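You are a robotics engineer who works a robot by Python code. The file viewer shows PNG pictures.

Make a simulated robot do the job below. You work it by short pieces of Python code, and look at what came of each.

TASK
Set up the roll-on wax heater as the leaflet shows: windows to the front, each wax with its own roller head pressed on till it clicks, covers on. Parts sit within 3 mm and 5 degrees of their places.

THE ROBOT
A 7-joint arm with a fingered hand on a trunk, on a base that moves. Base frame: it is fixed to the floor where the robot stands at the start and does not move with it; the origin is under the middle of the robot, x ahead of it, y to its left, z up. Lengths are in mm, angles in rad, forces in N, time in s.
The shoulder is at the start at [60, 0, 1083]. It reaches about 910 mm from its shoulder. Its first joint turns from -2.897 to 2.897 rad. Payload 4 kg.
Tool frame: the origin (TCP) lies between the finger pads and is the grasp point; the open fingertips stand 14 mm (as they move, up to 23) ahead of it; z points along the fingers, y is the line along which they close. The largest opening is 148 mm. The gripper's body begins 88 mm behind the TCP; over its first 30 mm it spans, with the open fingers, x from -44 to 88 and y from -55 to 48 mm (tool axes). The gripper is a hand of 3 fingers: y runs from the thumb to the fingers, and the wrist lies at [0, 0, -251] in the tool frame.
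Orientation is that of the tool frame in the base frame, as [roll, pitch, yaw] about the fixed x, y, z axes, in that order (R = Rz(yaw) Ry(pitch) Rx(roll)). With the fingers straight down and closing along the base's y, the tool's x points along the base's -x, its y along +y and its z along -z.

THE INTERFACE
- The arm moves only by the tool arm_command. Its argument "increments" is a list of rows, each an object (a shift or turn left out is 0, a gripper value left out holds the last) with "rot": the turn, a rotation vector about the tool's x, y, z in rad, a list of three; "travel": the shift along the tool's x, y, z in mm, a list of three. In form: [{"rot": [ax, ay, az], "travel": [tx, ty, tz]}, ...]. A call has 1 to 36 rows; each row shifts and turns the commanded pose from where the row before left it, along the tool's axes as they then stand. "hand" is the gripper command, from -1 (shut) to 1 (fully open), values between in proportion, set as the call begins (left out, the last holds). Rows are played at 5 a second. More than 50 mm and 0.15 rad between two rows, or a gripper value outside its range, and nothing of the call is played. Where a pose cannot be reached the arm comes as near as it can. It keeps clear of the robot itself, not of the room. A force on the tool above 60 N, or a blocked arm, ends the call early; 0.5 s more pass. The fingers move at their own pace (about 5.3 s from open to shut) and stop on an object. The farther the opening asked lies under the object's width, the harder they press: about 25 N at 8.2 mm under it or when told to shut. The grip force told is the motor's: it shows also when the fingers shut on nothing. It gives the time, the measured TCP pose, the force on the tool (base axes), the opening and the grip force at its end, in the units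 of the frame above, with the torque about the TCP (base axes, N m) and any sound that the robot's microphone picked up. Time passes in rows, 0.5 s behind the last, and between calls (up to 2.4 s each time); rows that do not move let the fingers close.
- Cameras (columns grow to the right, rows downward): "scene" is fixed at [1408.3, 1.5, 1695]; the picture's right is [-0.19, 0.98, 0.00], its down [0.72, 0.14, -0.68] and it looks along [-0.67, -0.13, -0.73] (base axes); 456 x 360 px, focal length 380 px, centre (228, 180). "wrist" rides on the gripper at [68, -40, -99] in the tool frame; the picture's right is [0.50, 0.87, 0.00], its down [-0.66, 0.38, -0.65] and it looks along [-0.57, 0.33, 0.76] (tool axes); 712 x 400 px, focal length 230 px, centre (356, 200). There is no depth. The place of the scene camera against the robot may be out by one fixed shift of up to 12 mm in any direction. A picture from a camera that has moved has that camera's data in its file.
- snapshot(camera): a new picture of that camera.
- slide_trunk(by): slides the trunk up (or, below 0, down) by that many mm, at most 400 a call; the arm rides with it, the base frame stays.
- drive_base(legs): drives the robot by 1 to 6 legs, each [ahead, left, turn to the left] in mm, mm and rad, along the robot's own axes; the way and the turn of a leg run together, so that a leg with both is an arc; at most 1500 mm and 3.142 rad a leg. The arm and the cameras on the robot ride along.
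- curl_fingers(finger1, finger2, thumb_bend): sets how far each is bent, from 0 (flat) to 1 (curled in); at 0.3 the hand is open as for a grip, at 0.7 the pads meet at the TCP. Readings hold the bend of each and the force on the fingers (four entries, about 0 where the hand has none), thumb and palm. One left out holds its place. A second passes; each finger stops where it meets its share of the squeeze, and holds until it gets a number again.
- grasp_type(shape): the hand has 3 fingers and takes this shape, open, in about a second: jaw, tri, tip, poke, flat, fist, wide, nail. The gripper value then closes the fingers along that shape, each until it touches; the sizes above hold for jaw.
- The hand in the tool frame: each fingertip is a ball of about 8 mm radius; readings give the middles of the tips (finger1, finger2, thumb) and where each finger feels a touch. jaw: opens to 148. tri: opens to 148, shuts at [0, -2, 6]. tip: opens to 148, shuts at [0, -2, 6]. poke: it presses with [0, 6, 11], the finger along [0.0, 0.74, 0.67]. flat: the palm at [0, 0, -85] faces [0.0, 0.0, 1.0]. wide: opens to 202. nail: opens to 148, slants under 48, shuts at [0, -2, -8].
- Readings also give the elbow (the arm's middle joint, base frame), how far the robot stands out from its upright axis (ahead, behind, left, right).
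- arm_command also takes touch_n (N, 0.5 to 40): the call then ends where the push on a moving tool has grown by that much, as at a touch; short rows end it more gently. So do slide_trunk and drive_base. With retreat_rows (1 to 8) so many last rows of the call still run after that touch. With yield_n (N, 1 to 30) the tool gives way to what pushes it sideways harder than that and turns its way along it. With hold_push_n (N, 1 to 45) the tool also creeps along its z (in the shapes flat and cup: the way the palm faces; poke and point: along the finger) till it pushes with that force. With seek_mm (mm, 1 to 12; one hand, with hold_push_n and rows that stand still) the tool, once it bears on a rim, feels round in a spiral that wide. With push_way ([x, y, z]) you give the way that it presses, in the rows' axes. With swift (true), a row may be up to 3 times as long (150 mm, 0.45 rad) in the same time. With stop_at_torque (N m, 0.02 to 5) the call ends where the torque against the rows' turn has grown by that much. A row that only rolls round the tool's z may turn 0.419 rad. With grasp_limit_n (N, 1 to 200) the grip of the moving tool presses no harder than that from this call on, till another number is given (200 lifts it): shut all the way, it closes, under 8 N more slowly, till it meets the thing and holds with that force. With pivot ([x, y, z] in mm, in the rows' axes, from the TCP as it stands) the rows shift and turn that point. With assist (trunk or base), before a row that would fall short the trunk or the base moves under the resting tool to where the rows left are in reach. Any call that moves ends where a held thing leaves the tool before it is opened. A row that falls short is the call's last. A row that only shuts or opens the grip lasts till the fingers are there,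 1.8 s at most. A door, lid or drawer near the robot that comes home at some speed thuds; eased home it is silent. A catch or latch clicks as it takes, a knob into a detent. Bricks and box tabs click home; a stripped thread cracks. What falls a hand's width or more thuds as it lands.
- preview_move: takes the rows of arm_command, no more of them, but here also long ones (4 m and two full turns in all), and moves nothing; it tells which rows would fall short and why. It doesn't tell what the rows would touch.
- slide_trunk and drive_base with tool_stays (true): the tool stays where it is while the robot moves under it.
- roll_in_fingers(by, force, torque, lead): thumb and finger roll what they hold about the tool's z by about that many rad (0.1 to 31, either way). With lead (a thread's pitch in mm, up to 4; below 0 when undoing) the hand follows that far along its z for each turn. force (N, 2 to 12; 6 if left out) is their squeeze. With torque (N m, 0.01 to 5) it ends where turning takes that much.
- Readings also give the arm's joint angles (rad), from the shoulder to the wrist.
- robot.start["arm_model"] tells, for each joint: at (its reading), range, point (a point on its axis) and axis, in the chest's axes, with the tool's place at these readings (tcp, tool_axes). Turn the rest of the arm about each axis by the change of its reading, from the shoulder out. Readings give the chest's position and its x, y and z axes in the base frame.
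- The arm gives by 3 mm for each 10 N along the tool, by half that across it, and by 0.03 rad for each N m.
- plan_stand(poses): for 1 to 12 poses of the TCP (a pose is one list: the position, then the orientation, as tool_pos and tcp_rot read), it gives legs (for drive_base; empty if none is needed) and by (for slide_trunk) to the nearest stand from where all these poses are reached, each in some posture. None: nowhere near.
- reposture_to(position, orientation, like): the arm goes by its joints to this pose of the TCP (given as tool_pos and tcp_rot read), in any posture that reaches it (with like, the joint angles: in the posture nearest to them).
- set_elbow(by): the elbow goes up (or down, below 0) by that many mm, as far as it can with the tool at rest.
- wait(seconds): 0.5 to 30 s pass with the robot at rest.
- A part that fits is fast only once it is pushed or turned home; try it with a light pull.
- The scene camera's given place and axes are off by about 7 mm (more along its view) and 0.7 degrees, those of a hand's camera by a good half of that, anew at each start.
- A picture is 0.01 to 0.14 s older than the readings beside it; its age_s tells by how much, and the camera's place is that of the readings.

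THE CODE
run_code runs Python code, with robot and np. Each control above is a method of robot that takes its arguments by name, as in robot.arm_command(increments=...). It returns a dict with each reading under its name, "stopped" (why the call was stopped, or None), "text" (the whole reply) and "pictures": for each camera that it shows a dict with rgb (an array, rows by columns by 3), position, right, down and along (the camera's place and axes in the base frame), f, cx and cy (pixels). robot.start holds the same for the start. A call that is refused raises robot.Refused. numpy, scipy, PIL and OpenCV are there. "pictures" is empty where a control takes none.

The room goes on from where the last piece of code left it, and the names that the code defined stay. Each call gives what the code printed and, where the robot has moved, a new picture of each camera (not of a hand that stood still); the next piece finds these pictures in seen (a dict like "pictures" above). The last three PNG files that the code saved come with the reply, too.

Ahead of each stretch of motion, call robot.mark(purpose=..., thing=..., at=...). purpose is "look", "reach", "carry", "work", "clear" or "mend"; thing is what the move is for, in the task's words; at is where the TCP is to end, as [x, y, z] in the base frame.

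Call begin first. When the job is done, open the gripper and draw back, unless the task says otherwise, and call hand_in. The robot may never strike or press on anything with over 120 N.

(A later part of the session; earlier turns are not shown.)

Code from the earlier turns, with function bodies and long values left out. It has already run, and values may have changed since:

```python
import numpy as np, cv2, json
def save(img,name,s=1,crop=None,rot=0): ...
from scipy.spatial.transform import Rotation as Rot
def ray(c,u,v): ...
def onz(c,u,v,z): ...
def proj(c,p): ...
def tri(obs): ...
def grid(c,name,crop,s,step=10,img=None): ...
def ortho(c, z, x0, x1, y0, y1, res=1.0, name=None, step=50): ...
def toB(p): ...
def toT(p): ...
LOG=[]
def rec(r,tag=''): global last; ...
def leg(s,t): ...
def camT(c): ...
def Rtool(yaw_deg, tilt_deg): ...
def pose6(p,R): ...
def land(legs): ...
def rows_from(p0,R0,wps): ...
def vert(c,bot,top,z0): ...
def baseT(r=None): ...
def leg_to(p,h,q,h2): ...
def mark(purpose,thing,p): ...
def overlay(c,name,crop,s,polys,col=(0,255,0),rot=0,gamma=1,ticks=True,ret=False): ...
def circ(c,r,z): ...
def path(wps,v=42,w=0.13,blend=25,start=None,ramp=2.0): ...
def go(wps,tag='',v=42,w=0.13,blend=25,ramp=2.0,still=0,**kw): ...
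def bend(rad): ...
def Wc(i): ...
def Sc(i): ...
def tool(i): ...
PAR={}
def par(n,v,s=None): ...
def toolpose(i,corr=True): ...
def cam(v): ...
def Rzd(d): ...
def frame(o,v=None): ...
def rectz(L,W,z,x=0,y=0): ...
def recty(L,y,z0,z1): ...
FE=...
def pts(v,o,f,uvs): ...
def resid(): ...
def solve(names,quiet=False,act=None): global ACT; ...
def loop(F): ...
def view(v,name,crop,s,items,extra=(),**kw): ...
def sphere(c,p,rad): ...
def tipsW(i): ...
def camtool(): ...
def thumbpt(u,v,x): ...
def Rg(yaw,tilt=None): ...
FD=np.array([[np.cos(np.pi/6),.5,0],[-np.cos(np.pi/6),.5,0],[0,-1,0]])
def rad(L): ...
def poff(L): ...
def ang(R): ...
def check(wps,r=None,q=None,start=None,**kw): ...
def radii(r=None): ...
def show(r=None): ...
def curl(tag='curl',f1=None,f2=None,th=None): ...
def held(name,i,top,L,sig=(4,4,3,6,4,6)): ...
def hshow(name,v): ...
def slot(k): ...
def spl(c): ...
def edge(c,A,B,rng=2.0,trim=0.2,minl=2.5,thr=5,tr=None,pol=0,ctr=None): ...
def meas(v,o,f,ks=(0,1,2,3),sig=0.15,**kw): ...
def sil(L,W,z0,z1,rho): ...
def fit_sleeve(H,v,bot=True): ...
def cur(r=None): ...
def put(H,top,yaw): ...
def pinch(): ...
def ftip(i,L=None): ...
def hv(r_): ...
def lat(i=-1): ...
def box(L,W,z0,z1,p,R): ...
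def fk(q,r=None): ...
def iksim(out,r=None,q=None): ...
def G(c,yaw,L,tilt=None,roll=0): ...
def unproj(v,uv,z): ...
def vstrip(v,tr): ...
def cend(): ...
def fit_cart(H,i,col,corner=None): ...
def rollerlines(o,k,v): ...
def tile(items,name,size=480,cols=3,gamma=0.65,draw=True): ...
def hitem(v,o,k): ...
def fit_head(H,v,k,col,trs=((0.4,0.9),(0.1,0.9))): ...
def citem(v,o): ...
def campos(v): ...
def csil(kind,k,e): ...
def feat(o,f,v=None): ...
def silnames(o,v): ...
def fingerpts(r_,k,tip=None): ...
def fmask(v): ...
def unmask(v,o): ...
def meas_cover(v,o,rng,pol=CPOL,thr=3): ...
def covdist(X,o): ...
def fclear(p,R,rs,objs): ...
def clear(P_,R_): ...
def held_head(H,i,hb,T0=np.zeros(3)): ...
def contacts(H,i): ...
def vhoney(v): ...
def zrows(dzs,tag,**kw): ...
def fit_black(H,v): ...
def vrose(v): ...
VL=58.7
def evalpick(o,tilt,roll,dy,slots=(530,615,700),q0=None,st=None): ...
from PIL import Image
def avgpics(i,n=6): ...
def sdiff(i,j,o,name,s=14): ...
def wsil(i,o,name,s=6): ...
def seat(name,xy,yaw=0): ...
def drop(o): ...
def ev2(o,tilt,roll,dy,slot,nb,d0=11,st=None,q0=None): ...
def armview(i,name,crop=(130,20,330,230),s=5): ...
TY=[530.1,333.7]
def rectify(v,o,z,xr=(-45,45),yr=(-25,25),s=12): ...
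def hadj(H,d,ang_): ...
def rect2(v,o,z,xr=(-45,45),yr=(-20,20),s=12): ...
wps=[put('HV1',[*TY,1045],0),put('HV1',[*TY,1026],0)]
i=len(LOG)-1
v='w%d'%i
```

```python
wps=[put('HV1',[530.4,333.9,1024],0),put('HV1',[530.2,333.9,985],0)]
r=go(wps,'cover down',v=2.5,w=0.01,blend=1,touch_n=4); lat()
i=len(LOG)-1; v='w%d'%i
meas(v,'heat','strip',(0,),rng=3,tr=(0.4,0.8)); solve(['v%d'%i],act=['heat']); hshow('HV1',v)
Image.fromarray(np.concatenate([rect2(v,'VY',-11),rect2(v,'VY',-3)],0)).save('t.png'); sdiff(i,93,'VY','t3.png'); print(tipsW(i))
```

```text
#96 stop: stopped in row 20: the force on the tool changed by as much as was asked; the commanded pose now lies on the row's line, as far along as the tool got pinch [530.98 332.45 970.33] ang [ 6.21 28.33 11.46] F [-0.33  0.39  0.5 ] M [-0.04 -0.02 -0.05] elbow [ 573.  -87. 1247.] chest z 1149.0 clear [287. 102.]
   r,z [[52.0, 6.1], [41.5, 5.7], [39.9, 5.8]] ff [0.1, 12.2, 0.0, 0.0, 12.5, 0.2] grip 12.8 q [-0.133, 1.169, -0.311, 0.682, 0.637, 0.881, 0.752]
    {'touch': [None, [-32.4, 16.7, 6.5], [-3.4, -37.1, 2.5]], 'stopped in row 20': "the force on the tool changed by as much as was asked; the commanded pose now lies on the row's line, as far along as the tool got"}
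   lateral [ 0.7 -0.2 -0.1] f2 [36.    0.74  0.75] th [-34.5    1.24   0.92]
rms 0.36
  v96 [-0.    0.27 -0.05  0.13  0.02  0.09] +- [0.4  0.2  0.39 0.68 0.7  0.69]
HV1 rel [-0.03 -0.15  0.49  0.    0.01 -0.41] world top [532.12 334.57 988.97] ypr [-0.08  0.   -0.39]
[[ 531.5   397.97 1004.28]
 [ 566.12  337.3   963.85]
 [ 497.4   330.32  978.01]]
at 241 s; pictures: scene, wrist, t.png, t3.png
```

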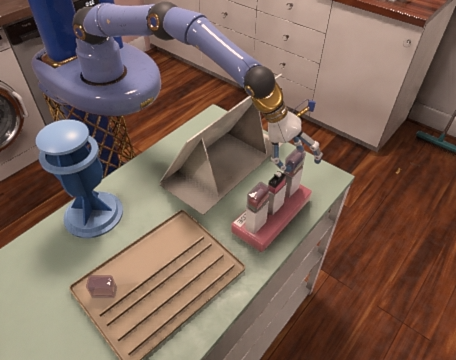

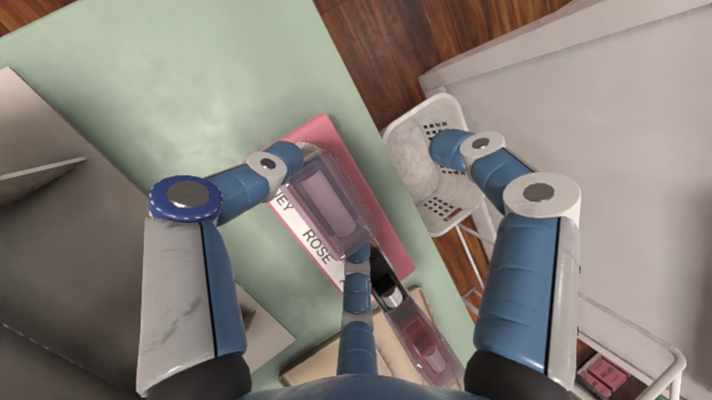

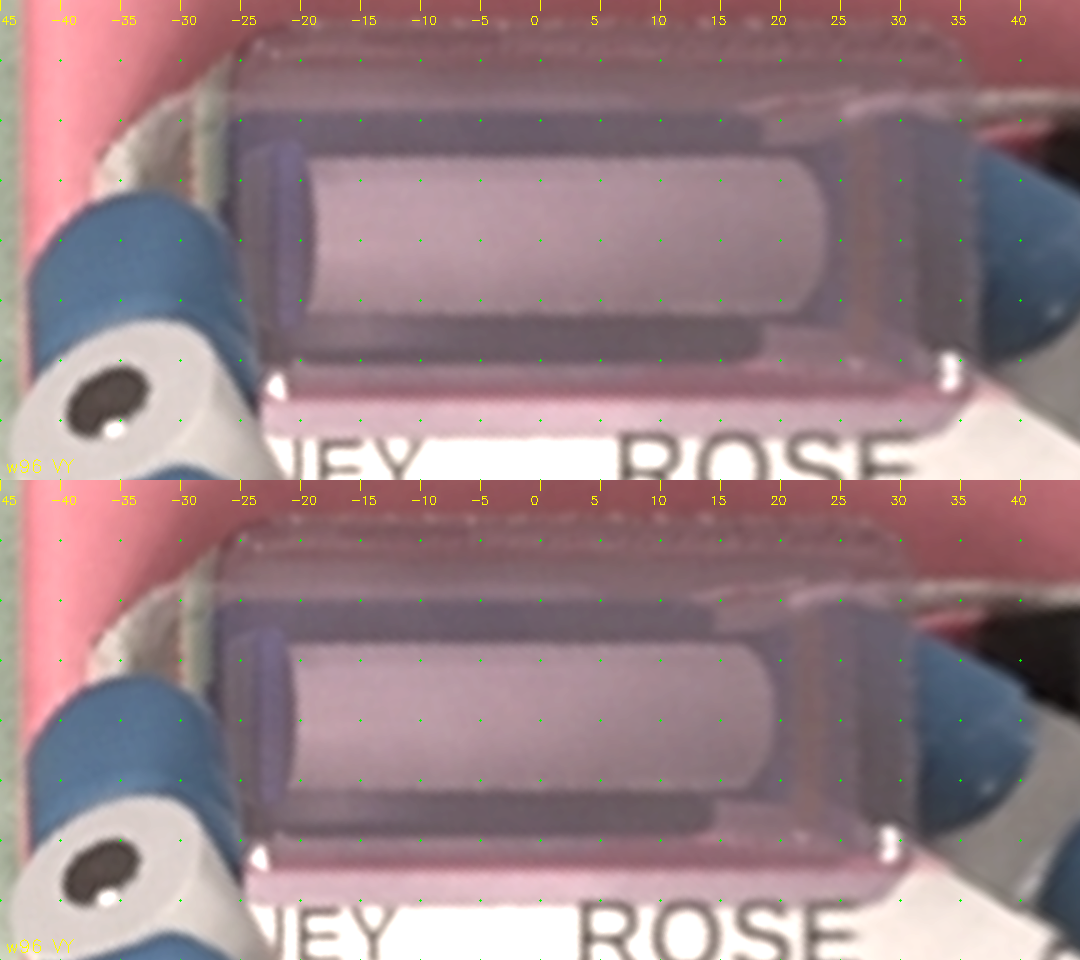

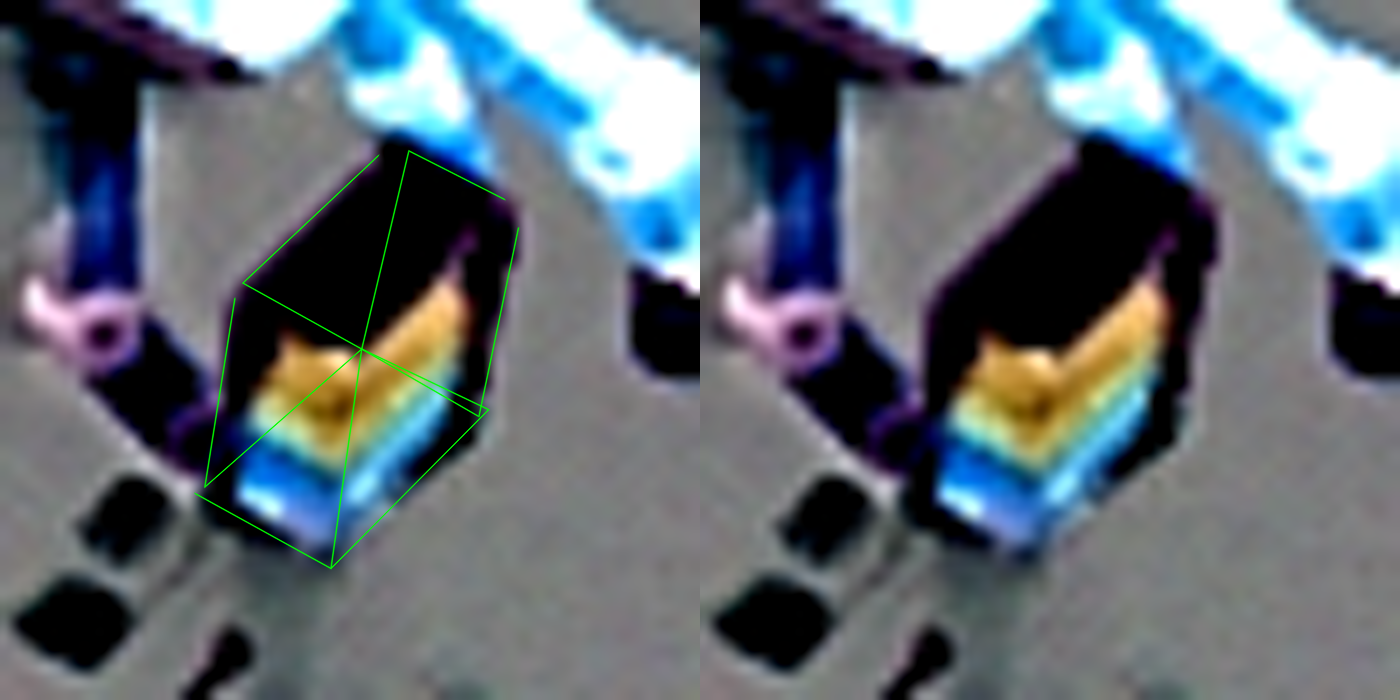

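```python
S_=feat('heat','strip'); print(S_.round(1)); zs=S_[:,2].mean()
def rectW(v,z,xr,yr,s=4):
    c=cam(v); xs=np.arange(xr[0],xr[1],1/s); ys=np.arange(yr[1],yr[0],-1/s); X,Y=np.meshgrid(xs,ys)
    uv=proj(c,np.stack([X,Y,X*0+z],-1).reshape(-1,3)).reshape(X.shape+(2,)).astype(np.float32)-.5
    return cv2.remap(c['rgb'],uv[...,0],uv[...,1],cv2.INTER_CUBIC)
yr=(S_[:,1].min()-4,S_[:,1].max()+4)
ims=[rectW(w_,zs,(480,760),yr) for w_ in ('w79','w86','w87','w94','w95','w96')]
Image.fromarray(np.concatenate(ims,0)).save('t.png')
def labshift(v,ref='w86',xr=(580,650)):
    a=rectW(ref,zs,xr,(yr[0]+6,yr[1]-6),8).mean(2).astype(np.float32); b=rectW(v,zs,(xr[0]-5,xr[1]+5),(yr[0]+3,yr[1]-3),8).mean(2).astype(np.float32)
    m=cv2.matchTemplate(b,a,cv2.TM_CCOEFF_NORMED); _,mx,_,loc=cv2.minMaxLoc(m); return round(mx,2),loc[0]/8-5,3-loc[1]/8
for w_ in ('w87','w88','w90','w94','w95','w96'): print(w_,labshift(w_))
```

```text
[[495.6 283.5 846.6]
 [734.8 283.8 846.6]
 [734.8 307.2 846.6]
 [495.6 306.9 846.6]]
w87 (0.99, 0.0, 0.125)
w88 (0.99, 0.125, 0.0)
w90 (0.99, 0.25, 0.0)
w94 (0.51, 0.375, 0.5)
w95 (0.66, 0.625, 0.25)
w96 (0.75, 1.75, 0.25)
at 241 s; pictures: t.png
```

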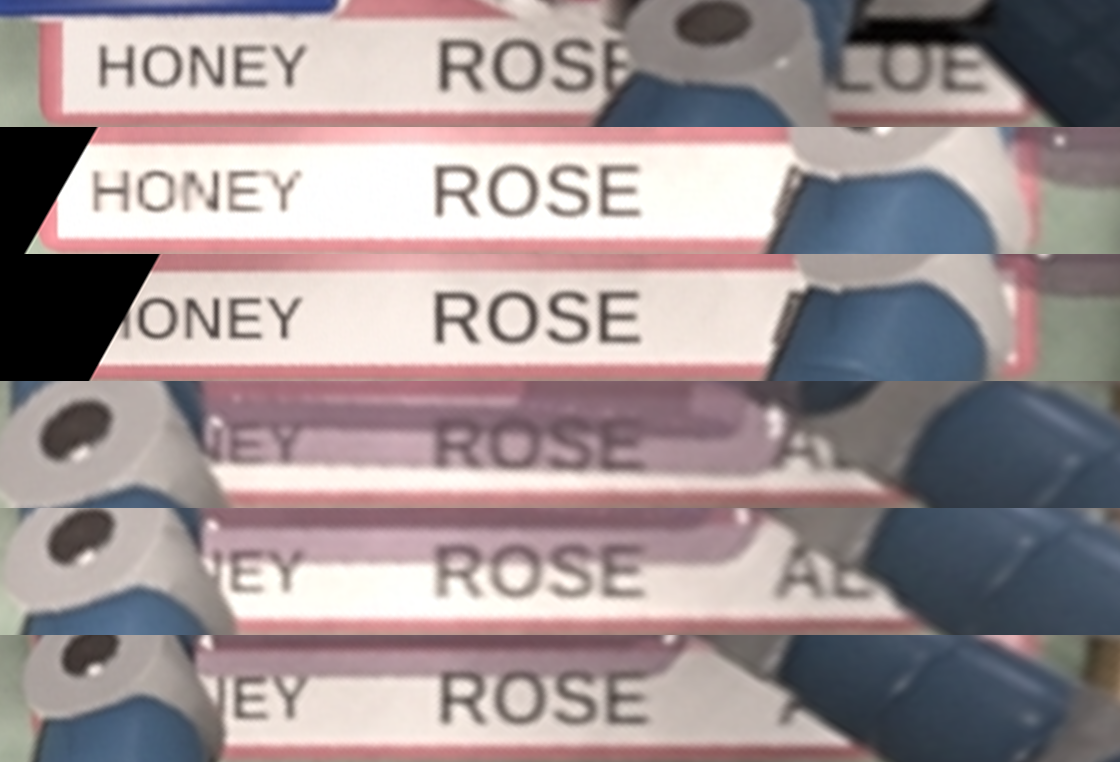

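```python
p,R=cur(); mark('clear','cover',p+[0,0,60])
r=curl('open cover',f2=49,th=49); lat()
i=len(LOG)-1; v='w%d'%i
def vlab(v,**kw):
    toolpose(int(v[1:])); m,dx,dy=labshift(v,**kw); PAR['v'+v[1:]][:2]-=[dx,dy]; print('label',m,dx,dy,'->',labshift(v,**kw))
vlab(v)
Image.fromarray(np.concatenate([rect2(v,'VY',-11),rect2(v,'VY',-3)],0)).save('t.png'); sdiff(i,93,'VY','t3.png'); print(tipsW(i))
```

```text
#97 stop: None pinch [531.11 332.33 969.78] ang [ 6.21 28.32 11.46] F [-0.02 -0.58  0.  ] M [ 0.    0.   -0.01] elbow [ 573.  -87. 1247.] chest z 1149.0 clear [287. 101.]
   r,z [[52.0, 6.1], [43.2, 5.9], [51.0, 6.2]] ff [0.0, 0.2, 0.0, 0.0, 0.1, 0.0] grip 0.1 q [-0.133, 1.169, -0.311, 0.684, 0.637, 0.88, 0.752]
    {'mean force': [-0.41, 0.53, 1.12]}
   lateral [0.7 1.3 0. ] f2 [36.8  -1.08 -0.49] th [-44.17  -3.35  -2.08]
label 0.76 1.75 -0.125 -> (0.76, 0.0, 0.0)
[[ 529.89  397.71 1003.77]
 [ 565.24  335.27  962.01]
 [ 486.29  324.38  976.55]]
at 242 s; pictures: scene, wrist, t.png, t3.png
```

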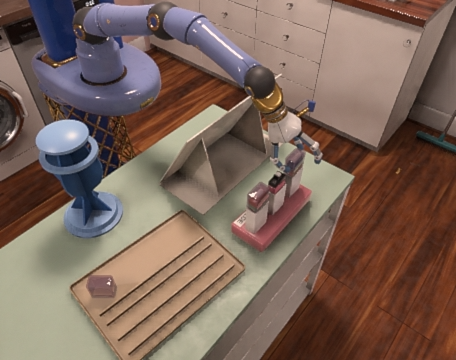

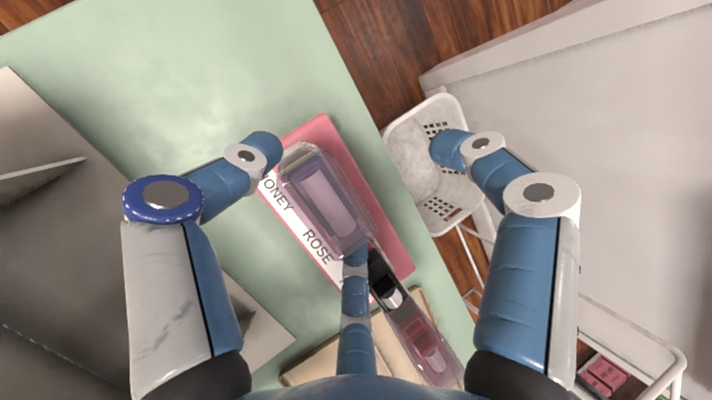

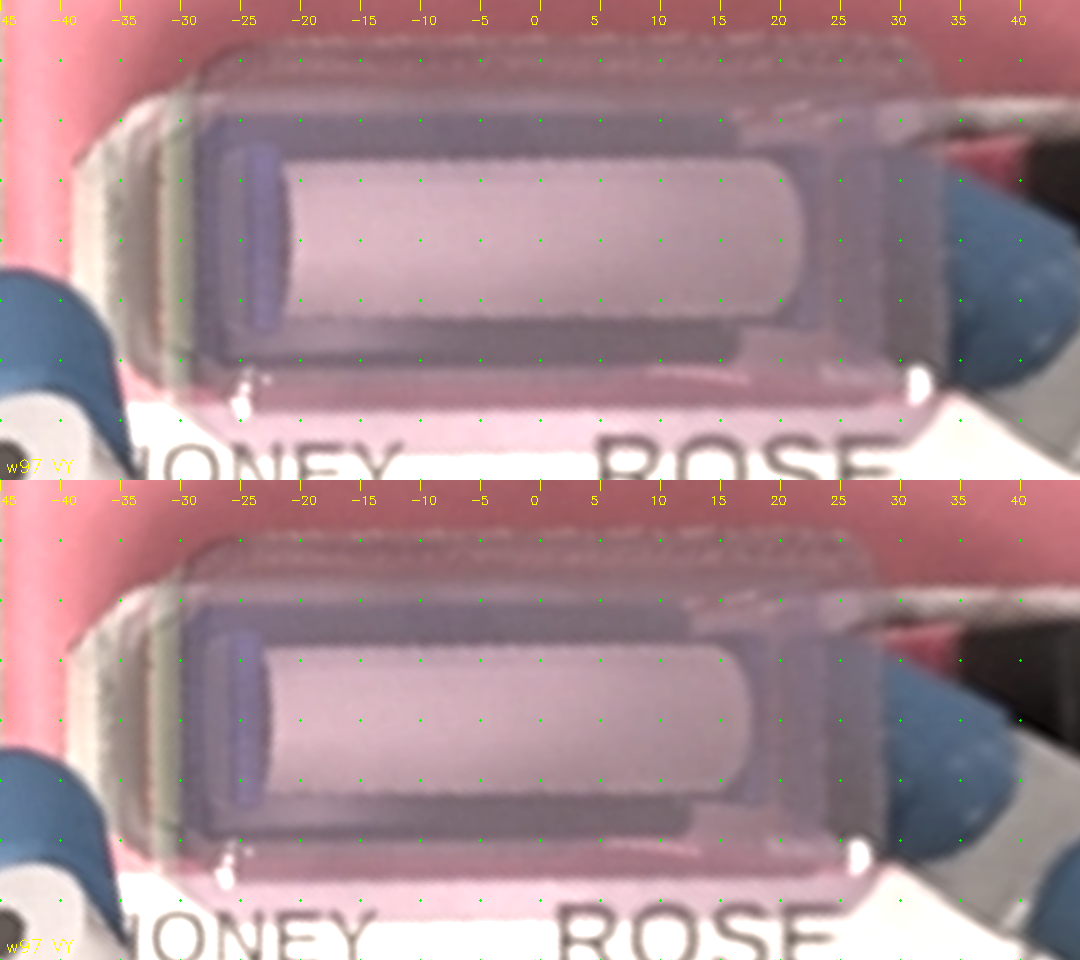

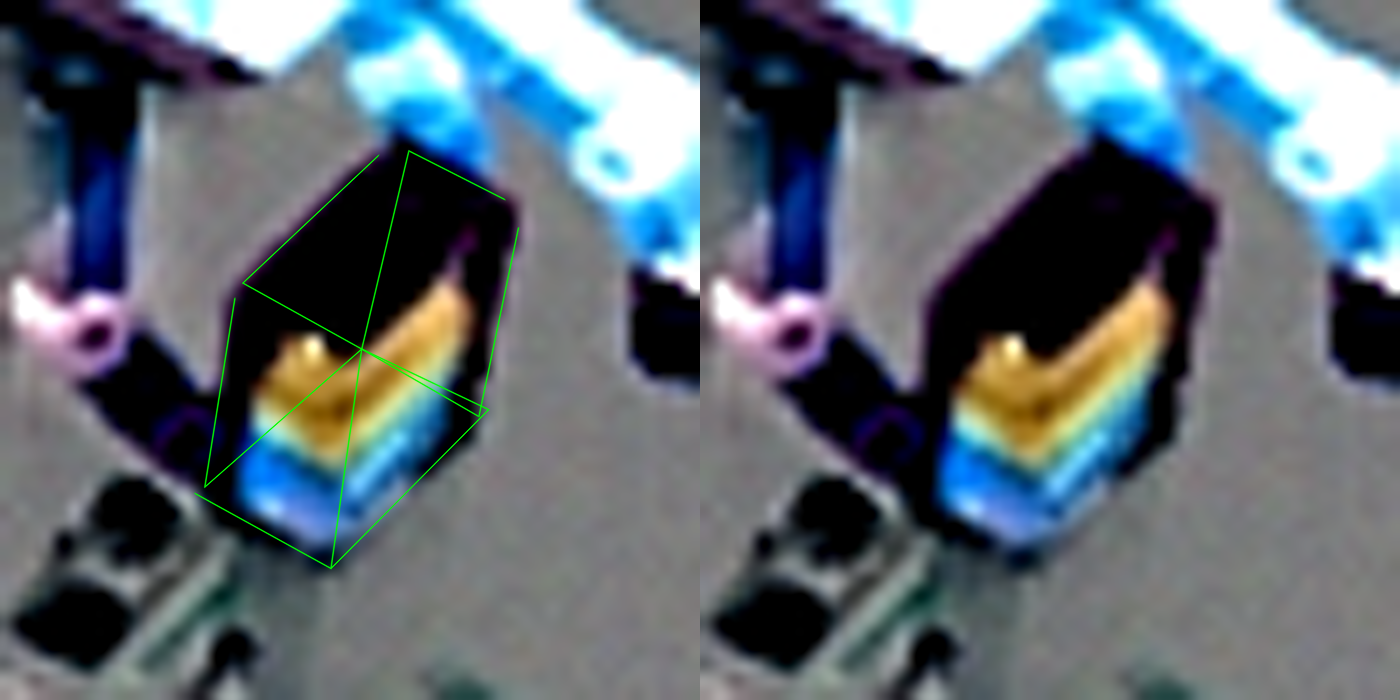

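```python
print(last['text'])
r=curl('open f2',f2=49); lat()
i=len(LOG)-1; v='w%d'%i; vlab(v); print(tipsW(i))
Image.fromarray(np.concatenate([rect2(v,'VY',-11),rect2(v,'VY',-3)],0)).save('t.png')
```

```text
clock: 241.8
tool_pos: [634.9, 52.7, 984.3]
tcp_rot: [3.072, -0.526, 1.673]
contact_force: [-0.3, -0.5, 0.0]
mean force: [-0.41, 0.53, 1.12]
ft_torque: [0.0, 0.0, -0.01]
opening: 74.6
grip_force: 0.1
shape: fingers
bend: [0.46, 0.51, 0.47]
finger forces: [0.0, 0.2, 0.0, 0.0, 0.1, 0.0]
fingertips: [[44.7, 26.6, 6.1], [-38.1, 20.5, 5.9], [0.0, -51.0, 6.2]]
joint angles: [-0.133, 1.169, -0.311, 0.684, 0.637, 0.88, 0.752]
elbow: [461.6, -350.3, 1246.6]
trunk travel left (down, up): [-584.0, 6.0]
robot x, y, heading: [306.9, -701.3, 1.062]
stands out: [880.0, 309.0, 309.0, 323.0]
chest position: [306.4, -700.6, 1149.0]
chest axes: [[0.4845, 0.8748, -0.0001], [-0.8748, 0.4845, -0.0001], [0.0, 0.0002, 1.0]]
#98 stop: None pinch [529.79 332.67 970.08] ang [ 6.27 28.31 11.42] F [-0.49  0.07  0.8 ] M [-0.01 -0.09  0.02] elbow [ 572.  -87. 1250.] chest z 1149.0 clear [287. 102.]
   r,z [[52.0, 6.1], [50.1, 6.2], [50.4, 6.4]] ff [0.0, 1.2, 0.0, 0.0, 0.1, 0.0] grip 1.4 q [-0.134, 1.169, -0.311, 0.682, 0.635, 0.881, 0.754]
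    {'mean force': [-0.19, 0.58, 0.7], 'touch': [None, [-60.3, 35.6, -7.8], None]}
   lateral [ 0.7 -0.   0.6] f2 [43.44 -2.94 -1.86] th [-43.95  -2.53  -1.86]
label 0.76 1.0 0.375 -> (0.76, 0.0, 0.0)
[[ 529.23  397.56 1004.06]
 [ 571.08  333.97  959.69]
 [ 485.89  325.02  976.99]]
at 243 s; pictures: scene, wrist, t.png
```

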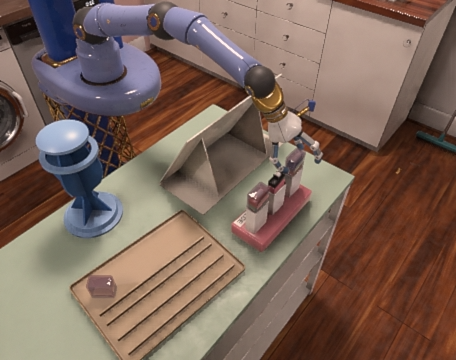

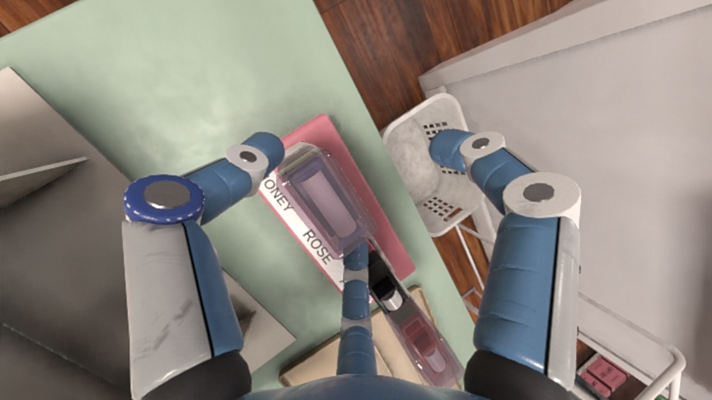

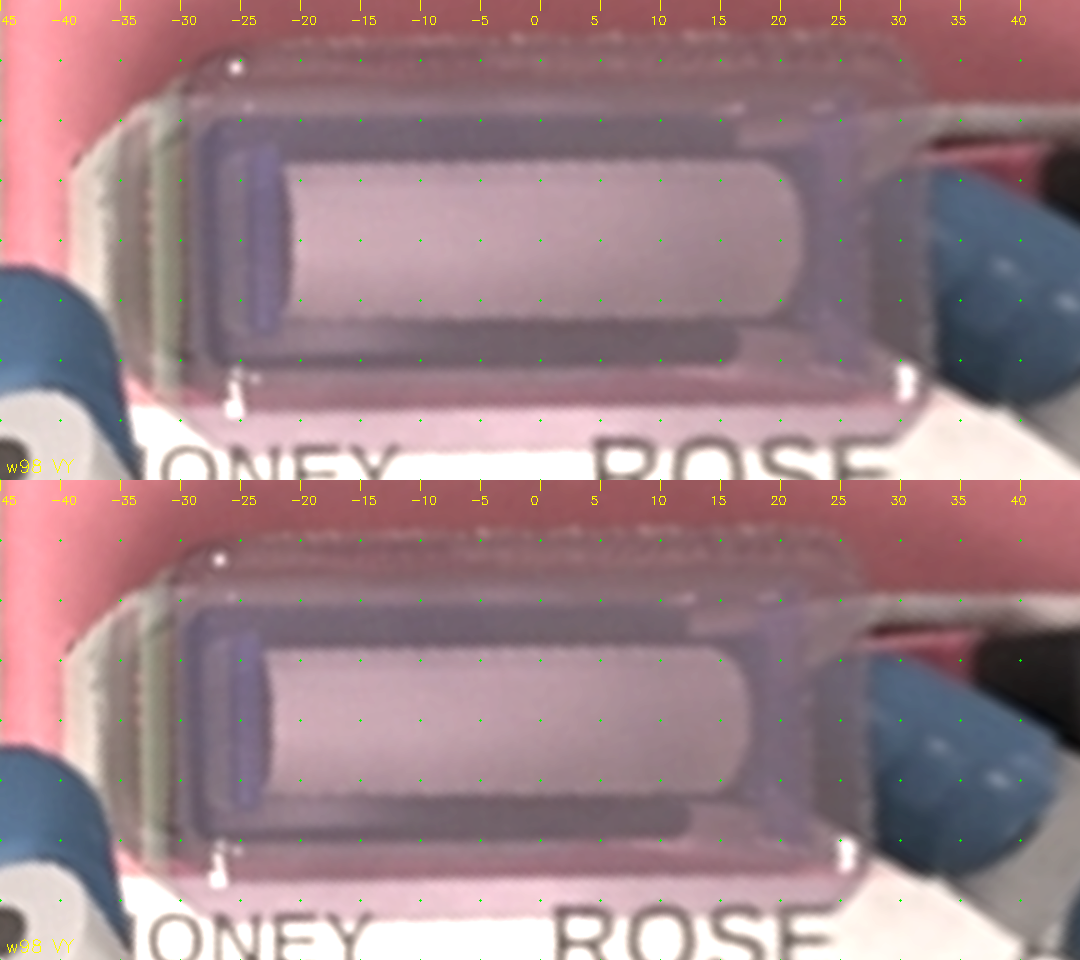

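```python
for j in range(len(LOG)):
    t=LOG[j].get('touch')
    if not t: continue
    for k in range(3):
        if t[k] is None: continue
        tip=np.array(LOG[j]['fingertips'][k]); d=np.array(t[k])-tip
        if d@FD[k]>0 or abs(d[2])>5:
            p,R=toolpose(j); print(j,LOG[j]['tag'],k,'r tip',round(tip@FD[k],1),'rel radial,lat,z',round(d@FD[k],1),round(np.cross(FD[k],d)[2],1),round(d[2],1),'world',(p+R@t[k]).round(1),'F',LOG[j]['finger forces'])
for j in (14,20,25,26,33,34,90,96,97,98):
    p,R=toolpose(j); print(j,LOG[j]['tag'],ang(R),LOG[j]['bend'],tipsW(j)[1:].round(1).tolist(),LOG[j].get('touch'))
def fview(j,name,crop,s=14):
    p,R=toolpose(j); polys=[fingerpts(np.array(LOG[j]['fingertips'][k])@FD[k],k,np.array(LOG[j]['fingertips'][k]))@R.T+p for k in range(3)]
    c=cam('s%d'%j); Image.fromarray(np.concatenate([overlay(c,'',crop,s,polys,ticks=False,ret=True),overlay(c,'',crop,s,[],ticks=False,ret=True)],1)).save(name)
fview(98,'t.png',(260,130,310,195))
```

```text
26 open 1 r tip 52.2 rel radial,lat,z 12.8 -4.7 -8.2 world [674.2 320.3 921.7] F [0.0, 1.1, 0.0, 0.0, 0.0, 0.1]
34 open 1 r tip 50.6 rel radial,lat,z 12.6 -5.1 -10.6 world [587.6 319.4 921.2] F [0.1, 0.6, 0.1, 0.1, 0.0, 0.0]
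75 down 2 r tip 25.4 rel radial,lat,z 1.4 -4.1 9.1 world [913.  153.2 820.5] F [0.0, 0.0, 0.0, 0.1, 2.0, 0.0]
93 grip 2 r tip 40.4 rel radial,lat,z -3.3 -1.5 -5.3 world [814.  191.1 857.1] F [0.0, 11.2, 0.0, 0.0, 11.2, 0.1]
98 open f2 1 r tip 50.1 rel radial,lat,z 19.9 -0.6 -14.0 world [591.3 321.2 963.9] F [0.0, 1.2, 0.0, 0.0, 0.1, 0.0]
14 open [ 0.56 36.56 -1.48] [0.44, 0.46, 0.46] [[743.5, 329.3, 913.8], [651.2, 328.7, 911.4]] None
20 open [164.74  35.76   0.08] [0.44, 0.45, 0.44] [[1121.6, -44.9, 898.0], [1212.4, -68.8, 898.6]] None
25 insert [-4.08 36.25 -1.45] [0.44, 0.52, 0.54] [[652.2, 332.9, 916.9], [580.9, 334.2, 913.5]] [None, [-31.0, 20.8, 6.8], [-2.3, -32.7, 5.7]]
26 open [-4.24 36.21 -1.56] [0.44, 0.46, 0.46] [[661.4, 327.9, 916.1], [566.8, 329.4, 908.9]] [None, [-50.1, 43.1, -2.3], None]
33 insert [-1.78 36.9  -1.17] [0.47, 0.53, 0.52] [[564.8, 332.0, 917.1], [494.4, 333.5, 915.7]] [None, [-32.2, 15.3, 6.3], [-2.8, -37.9, 6.2]]
34 open [-1.87 36.91 -1.11] [0.47, 0.47, 0.47] [[574.6, 327.7, 913.6], [487.0, 330.5, 911.8]] [None, [-51.9, 36.5, -4.1], None]
90 open cover [-3.72 33.91  1.14] [0.47, 0.48, 0.47] [[743.9, 325.1, 969.7], [657.7, 330.5, 970.4]] None
96 cover down [ 6.22 28.34 11.46] [0.46, 0.52, 0.53] [[566.1, 337.3, 963.9], [497.4, 330.3, 978.0]] [None, [-32.4, 16.7, 6.5], [-3.4, -37.1, 2.5]]
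97 open cover [ 6.21 28.32 11.46] [0.46, 0.51, 0.47] [[565.2, 335.3, 962.0], [486.3, 324.4, 976.6]] None
98 open f2 [ 6.27 28.31 11.42] [0.46, 0.47, 0.47] [[571.1, 334.0, 959.7], [485.9, 325.0, 977.0]] [None, [-60.3, 35.6, -7.8], None]
at 243 s; pictures: t.png
```

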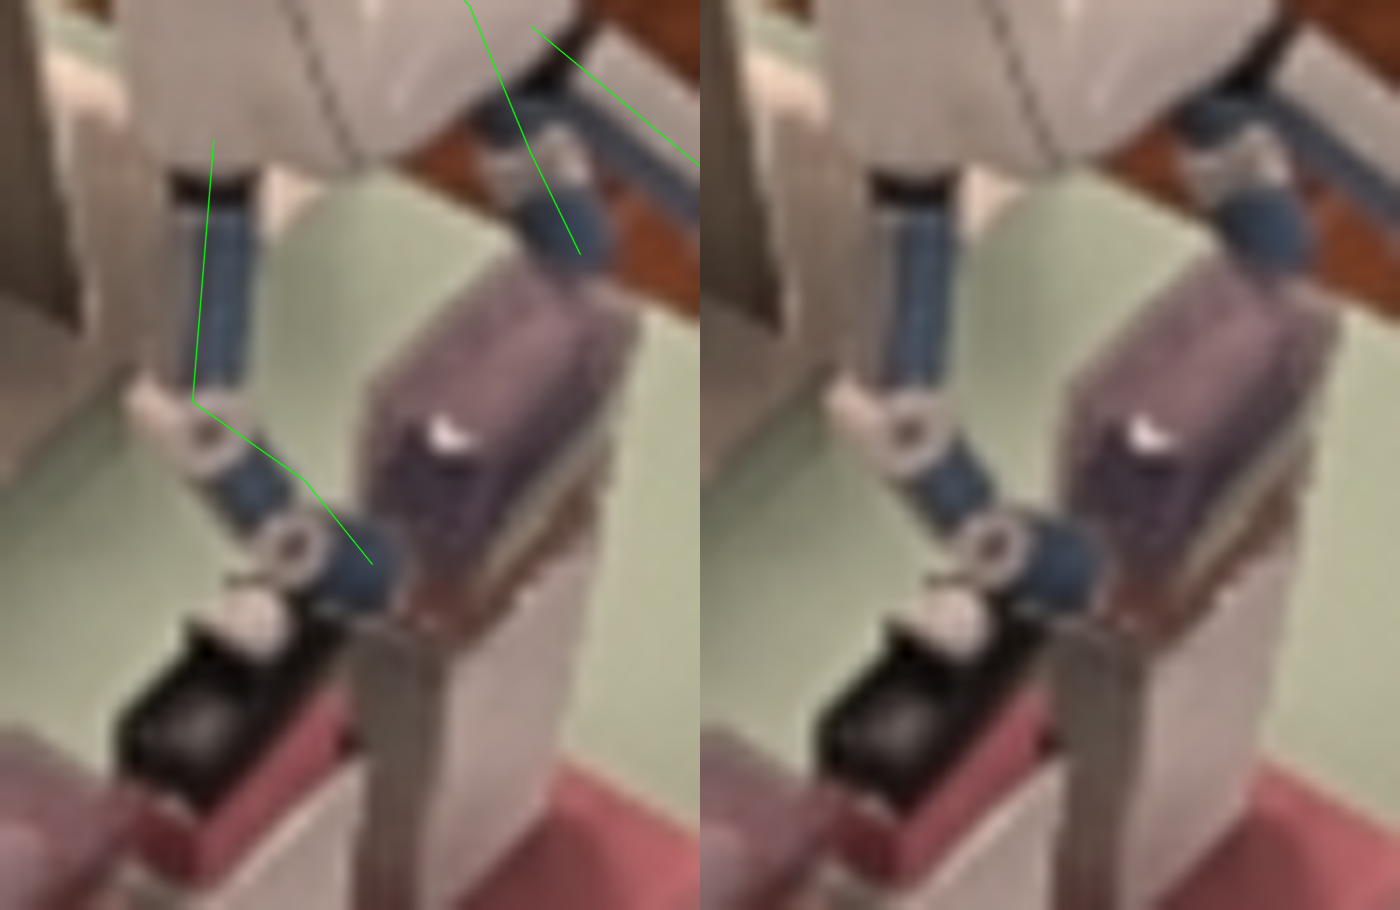

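```python
def disk(v,u0,rad_=9):
    im=LOG[int(v[1:])]['pictures']['wrist']['rgb']; x,y=u0
    return cv2.resize(im[y-25:y+25,x-35:x+45],None,fx=8,fy=8,interpolation=cv2.INTER_CUBIC)
A=[disk('w98',(246,157)),disk('w96',(267,163)),disk('w90',(247,157)),disk('w87',(267,164))]
Image.fromarray(np.concatenate([np.concatenate(A[:2],1),np.concatenate(A[2:],1)],0)).save('t.png')
def onplane(v,uv,k,w):
    j=int(v[1:]); p,R=toolpose(j); c=cam(v); d=c['along']+c['right']*(uv[0]-c['cx'])/c['f']+c['down']*(uv[1]-c['cy'])/c['f']
    o=R.T@(c['position']-p); d=R.T@d; n=np.cross(FD[k],[0,0,1]); n*=np.sign(n@o); X=o+d*(w-o@n)/(d@n); return round(X@FD[k],1),round(X[2],1)
for w_ in (0,5,7,9):
    print(w_,'r50.4',onplane('w98',(246.5,157.3),2,w_),onplane('w98',(160.5,191.5),2,w_+2),'r39.9',onplane('w96',(267.5,163.5),2,w_),onplane('w96',(182,193),2,w_+2),'f1 r52',onplane('w98',(481.5,143),0,w_),onplane('w98',(539,192),0,w_+2))
```

```text
0 r50.4 (np.float64(57.1), np.float64(-7.2)) (np.float64(71.0), np.float64(-42.8)) r39.9 (np.float64(48.1), np.float64(-5.3)) (np.float64(66.2), np.float64(-40.6)) f1 r52 (np.float64(66.0), np.float64(-3.0)) (np.float64(68.0), np.float64(-42.1))
5 r50.4 (np.float64(55.9), np.float64(-13.7)) (np.float64(68.8), np.float64(-46.9)) r39.9 (np.float64(47.6), np.float64(-11.9)) (np.float64(64.4), np.float64(-44.9)) f1 r52 (np.float64(64.1), np.float64(-9.8)) (np.float64(66.0), np.float64(-46.2))
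7 r50.4 (np.float64(55.5), np.float64(-16.3)) (np.float64(67.9), np.float64(-48.5)) r39.9 (np.float64(47.4), np.float64(-14.6)) (np.float64(63.6), np.float64(-46.6)) f1 r52 (np.float64(63.4), np.float64(-12.5)) (np.float64(65.2), np.float64(-47.8))
9 r50.4 (np.float64(55.0), np.float64(-18.9)) (np.float64(67.1), np.float64(-50.2)) r39.9 (np.float64(47.2), np.float64(-17.2)) (np.float64(62.9), np.float64(-48.2)) f1 r52 (np.float64(62.7), np.float64(-15.2)) (np.float64(64.3), np.float64(-49.5))
at 243 s; pictures: t.png
```

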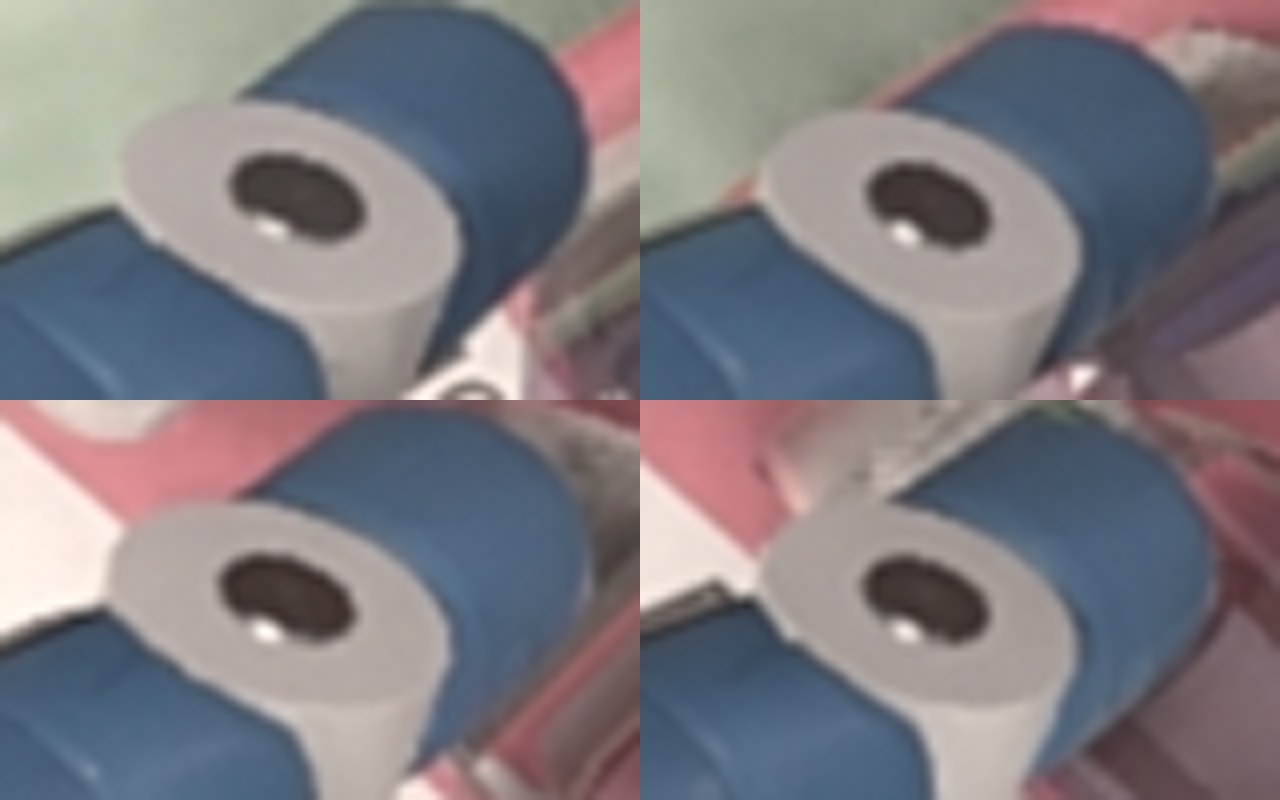

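```python
def fingerpts(r_,k,tip=None):
    if k==2: dr,dz=47.3+(r_-39.9)*0.753,-15.9-(r_-39.9)*0.16; kr,kz=63.2+(r_-39.9)*0.41,-47.4-(r_-39.9)*0.19
    else: dr,dz=63.4+(r_-52)*0.83,-12.5-(r_-52)*0.13; kr,kz=65.2+(r_-52)*0.4,-47.8-(r_-52)*0.19
    Q=np.array([FD[k]*a+[0,0,z] for a,z in ((r_,6),(dr,dz),(kr,kz),(36,-95))])
    if tip is not None: Q+=np.array([1,.75,.45,0])[:,None]*(tip-Q[0])
    return Q
def covd(X,o,r_):
    p,R=frame(o); Q=(X-p)@R; d=np.stack([np.abs(Q[:,0])-(PAR['Vd'][0]/2-r_),np.abs(Q[:,1])-(PAR['Vd'][1]/2-r_),Q[:,2]+r_],1)
    return np.linalg.norm(np.maximum(d,0),axis=1)-r_
def fclear(p,R,rs,objs,r_=0):
    out=[]
    for k in range(3):
        Q=fingerpts(rs[k],k)@R.T+p; rr=[8.5,10,11.5,10] if k==2 else [7.7,8.5,10.5,10]; d=1e9
        for j in range(3):
            t=np.linspace(0,1,12); X=Q[j]+t[:,None]*(Q[j+1]-Q[j])
            for o in objs: d=min(d,(covd(X,o,r_)-(rr[j]+t*(rr[j+1]-rr[j]))).min())
        out.append(d)
    return np.round(out,1)
PAR['VY'][:2]=[528.5,333.6]; PAR['VY'][3]=1
def ev3(tilt,roll,dy,yo,d0):
    o='co3'; dep=d0+37*abs(np.tan(np.radians(roll))); c=np.r_[PAR[o][:2],PAR['zco'][0]-dep]+Rzd(PAR[o][2])@[0,yo,0]; yw=PAR[o][2]+dy
    t=G(c,yw,VL,tilt,roll); st=cur()
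    _,out=path([(st[0]+[0,0,60],st[1]),G([800,290,1040],yw*0.4,VL,tilt,roll),G(c+[0,10,150],yw,VL,tilt,roll),t],blend=0,start=st); res=iksim(out); q,P_,R_=res[-1]
    cl=np.array([clear(a,b) for _,a,b in res]).min(0)
    u=G([614.9,333.7-2.5+yo,989.5-dep-1.5],dy-2,VL,tilt,roll)
    print(tilt,roll,dy,yo,d0,'arm',np.round(cl),'reach',round(np.linalg.norm(P_[5]-P_[1])),'q6',q[5].round(2),'grip',fclear(*u,[50,39.5,40],['VA','VY'])[1:],'open',fclear(*u,[50,47,47],['VA','VY'])[1:],'rounded',fclear(*u,[50,47,47],['VA','VY'],4)[1:])
for a in [(38,-3,-8,0,10),(38,-3,-8,-2,9),(38,-5,-8,-2,9),(38,-5,-5,-2,9),(38,-7,-4,-3,9),(40,-3,-8,-2,9),(40,-5,-6,-2,9),(38,0,-12,-1,9),(38,-2,-10,-2,9),(42,-4,-7,-2,9)]: ev3(*a)
```

```text
38 -3 -8 0 10 arm [29. 82.] reach 619 q6 0.42 grip [ 7.3 -0.9] open [ 4.6 -4.6] rounded [ 5.9 -2.3]
38 -3 -8 -2 9 arm [30. 82.] reach 616 q6 0.41 grip [ 8.3 -0. ] open [ 5.4 -3.6] rounded [ 6.7 -1.3]
38 -5 -8 -2 9 arm [36. 82.] reach 620 q6 0.44 grip [ 8.6 -2.1] open [ 5.6 -5.3] rounded [ 6.9 -2.8]
38 -5 -5 -2 9 arm [29. 82.] reach 616 q6 0.4 grip [ 6.7 -0.4] open [ 3.8 -3.1] rounded [ 5.2 -1.1]
38 -7 -4 -3 9 arm [34. 81.] reach 617 q6 0.4 grip [ 6.9 -0.2] open [ 4.  -2.1] rounded [ 5.3 -0.5]
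40 -3 -8 -2 9 arm [31. 78.] reach 610 q6 0.35 grip [ 8.4 -0.4] open [ 5.5 -3.8] rounded [ 6.8 -1.5]
40 -5 -6 -2 9 arm [32. 77.] reach 611 q6 0.34 grip [ 7.5 -1. ] open [ 4.5 -3.5] rounded [ 5.8 -1.6]
38 0 -12 -1 9 arm [29. 83.] reach 617 q6 0.42 grip [10.   2.9] open [ 7.2 -0.9] rounded [8.4 0.8]
38 -2 -10 -2 9 arm [31. 82.] reach 617 q6 0.42 grip [9.4 0.6] open [ 6.5 -3.1] rounded [ 7.8 -1.1]
42 -4 -7 -2 9 arm [32. 73.] reach 605 q6 0.28 grip [ 8.1 -0.9] open [ 5.1 -3.7] rounded [ 6.3 -1.6]
at 243 s; pictures: none, as the robot has not moved
```

```python
for a in [(38,0,-11,-0.5,9),(36,0,-11,-0.5,9),(37,0,-11,0,9),(38,1,-12,0,9),(37,0,-10,-1,9)]: ev3(*a)
T3,DY3=37,-11
c3=np.r_[PAR['co3'][:2],PAR['zco'][0]-9.5]; y3=PAR['co3'][2]+DY3
p,R=cur()
wps=[(p+[0,-6,62],R),G([640,295,1045],-3,VL,33,6),G([900,250,1035],-42,VL,T3),G(c3+[-10,12,125],y3,VL,T3),G(c3+[0,0,36],y3,VL,T3)]
res=check(wps,blend=18,v=38,w=0.12,ramp=3)
for q,P_,R_ in res: print(q,np.round(clear(P_,R_)),(P_[-1]+R_@poff(VL)).round(),fclear(P_[-1],R_,[52,50,50.4],['VA','VY']))
```

```text
38 0 -11 -0.5 9 arm [27. 83.] reach 616 q6 0.41 grip [9.1 3. ] open [ 6.4 -0.8] rounded [7.7 0.9]
36 0 -11 -0.5 9 arm [25. 87.] reach 623 q6 0.47 grip [8.9 3.6] open [ 6.3 -0.2] rounded [7.6 1.5]
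37 0 -11 0 9 arm [26. 85.] reach 620 q6 0.45 grip [8.8 3.4] open [ 6.2 -0.5] rounded [7.4 1.2]
38 1 -12 0 9 arm [26. 83.] reach 616 q6 0.41 grip [9.4 3.3] open [ 6.8 -0.5] rounded [8.  1.1]
37 0 -10 -1 9 arm [24. 85.] reach 618 q6 0.43 grip [8.6 3.5] open [ 6.  -0.4] rounded [7.2 1.3]
rows 23 clear blue/leaf [36. 72.] max reach 647 end elbow [ 730. -103. 1222.] q [ 0.31  1.27 -0.73  0.98  0.68  0.49  1.21]
[-0.14  1.16 -0.31  0.68  0.63  0.89  0.76] [289. 104.] [529. 332. 977.] [44.   5.4  3.8]
[-0.14  1.13 -0.32  0.68  0.63  0.92  0.77] [292. 112.] [529. 330. 997.] [53.5  5.5 10.7]
[-0.14  1.08 -0.33  0.7   0.62  0.95  0.79] [297. 120.] [ 534.  326. 1024.] [72.2 22.9 33.3]
[-0.14  0.99 -0.35  0.85  0.61  0.88  0.75] [307. 115.] [ 561.  317. 1036.] [79.9 51.  43.4]
[-0.14  0.91 -0.36  0.99  0.62  0.79  0.72] [313. 105.] [ 596.  307. 1040.] [92.1 47.1 47.7]
[-0.12  0.86 -0.38  1.1   0.62  0.71  0.7 ] [318.  96.] [ 631.  298. 1043.] [91.9 45.3 58.8]
[-0.12  0.83 -0.42  1.16  0.61  0.67  0.72] [302.  88.] [ 666.  290. 1044.] [87.2 52.1 69.7]
[-0.11  0.83 -0.47  1.19  0.61  0.64  0.77] [280.  82.] [ 702.  284. 1043.] [86.3 59.7 53.5]
[-0.1   0.83 -0.52  1.21  0.6   0.62  0.82] [259.  76.] [ 737.  278. 1041.] [89.6 79.5 51.4]
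[-0.09  0.85 -0.57  1.21  0.59  0.61  0.88] [236.  72.] [ 773.  271. 1040.] [107.3 106.9  50.9]
[-0.08  0.87 -0.62  1.2   0.59  0.61  0.95] [215.  74.] [ 809.  265. 1039.] [134.2 137.4  62.2]
[-0.06  0.91 -0.67  1.17  0.58  0.61  1.02] [197.  83.] [ 844.  259. 1037.] [166.3 169.2  88. ]
[-0.04  0.95 -0.72  1.13  0.58  0.63  1.09] [181.  98.] [ 880.  253. 1036.] [201.1 201.6 117. ]
[ 0.    0.98 -0.76  1.1   0.58  0.63  1.14] [165. 112.] [ 914.  243. 1030.] [234.4 233.9 139.7]
[ 0.04  1.   -0.76  1.1   0.59  0.62  1.15] [147. 126.] [ 946.  228. 1021.] [260.7 261.7 165.2]
[ 0.09  1.03 -0.77  1.09  0.6   0.62  1.17] [132. 142.] [ 977.  213. 1011.] [285.4 286.1 193.9]
[ 0.14  1.06 -0.78  1.06  0.61  0.62  1.19] [115. 161.] [1009.  198. 1001.] [312.1 312.  224.9]
[ 0.2   1.1  -0.79  1.02  0.62  0.63  1.21] [101. 177.] [1041.  183.  991.] [340.5 338.9 257.3]
[ 0.25  1.15 -0.8   0.97  0.63  0.64  1.24] [ 91. 183.] [1069.  169.  977.] [366.  363.3 287.1]
[ 0.28  1.19 -0.78  0.97  0.65  0.59  1.24] [ 72. 174.] [1081.  162.  948.] [372.7 371.9 300. ]
[ 0.29  1.23 -0.76  0.98  0.66  0.53  1.22] [ 51. 163.] [1085.  157.  917.] [373.1 375.3 305.1]
[ 0.3   1.26 -0.74  0.98  0.67  0.5   1.22] [ 39. 157.] [1087.  155.  897.] [374.5 378.4 308.1]
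[ 0.31  1.27 -0.73  0.98  0.68  0.49  1.21] [ 36. 155.] [1088.  154.  890.] [375.4 379.6 309.2]
at 243 s; pictures: none, as the robot has not moved
```

```python
TILT=T3; RG0=Rg(0).T
mark('reach','cover',G(c3,y3,VL,T3)[0])
r=go(wps,'above co3',blend=18,v=38,w=0.12,ramp=3); lat()
i=len(LOG)-1; v='w%d'%i
meas_cover(v,'co3',3); solve(['v%d'%i],act=['co3'])
wsil(i,'co3','t2.png'); armview(i,'t.png',(20,60,330,330),4)
p_,R_=frame('co3'); print(((tipsW(i)-p_)@R_).round(1))
sdiff(i,93,'VY','t3.png')
```

```text
#99 stop: None pinch [1089.44  155.45  887.21] ang [-61.17  36.76   0.22] F [ 0.13  0.18 -1.  ] M [-0.01  0.    0.02] elbow [ 734. -103. 1223.] chest z 1149.2 clear [ 34. 156.]
   r,z [[52.0, 6.1], [49.1, 5.6], [50.4, 6.4]] ff [0.2, 0.1, 0.0, 0.0, 0.0, 0.1] grip 0.1 q [0.323, 1.278, -0.719, 0.962, 0.656, 0.496, 1.229]
   lateral [ 0.7 -0.4  0.6] f2 [42.71 -2.33 -1.26] th [-43.95  -2.25  -2.19]
rms 0.48
  v99 [ 0.95 -0.14  0.41 -0.05 -0.14  0.05] +- [0.19 0.22 0.33 0.7  0.7  0.7 ]
[[ 12.6  60.6  68.1]
 [ 41.8  -7.6  22.8]
 [-43.2   9.2  22.1]]
at 248 s; pictures: scene, wrist, t2.png, t.png, t3.png
```

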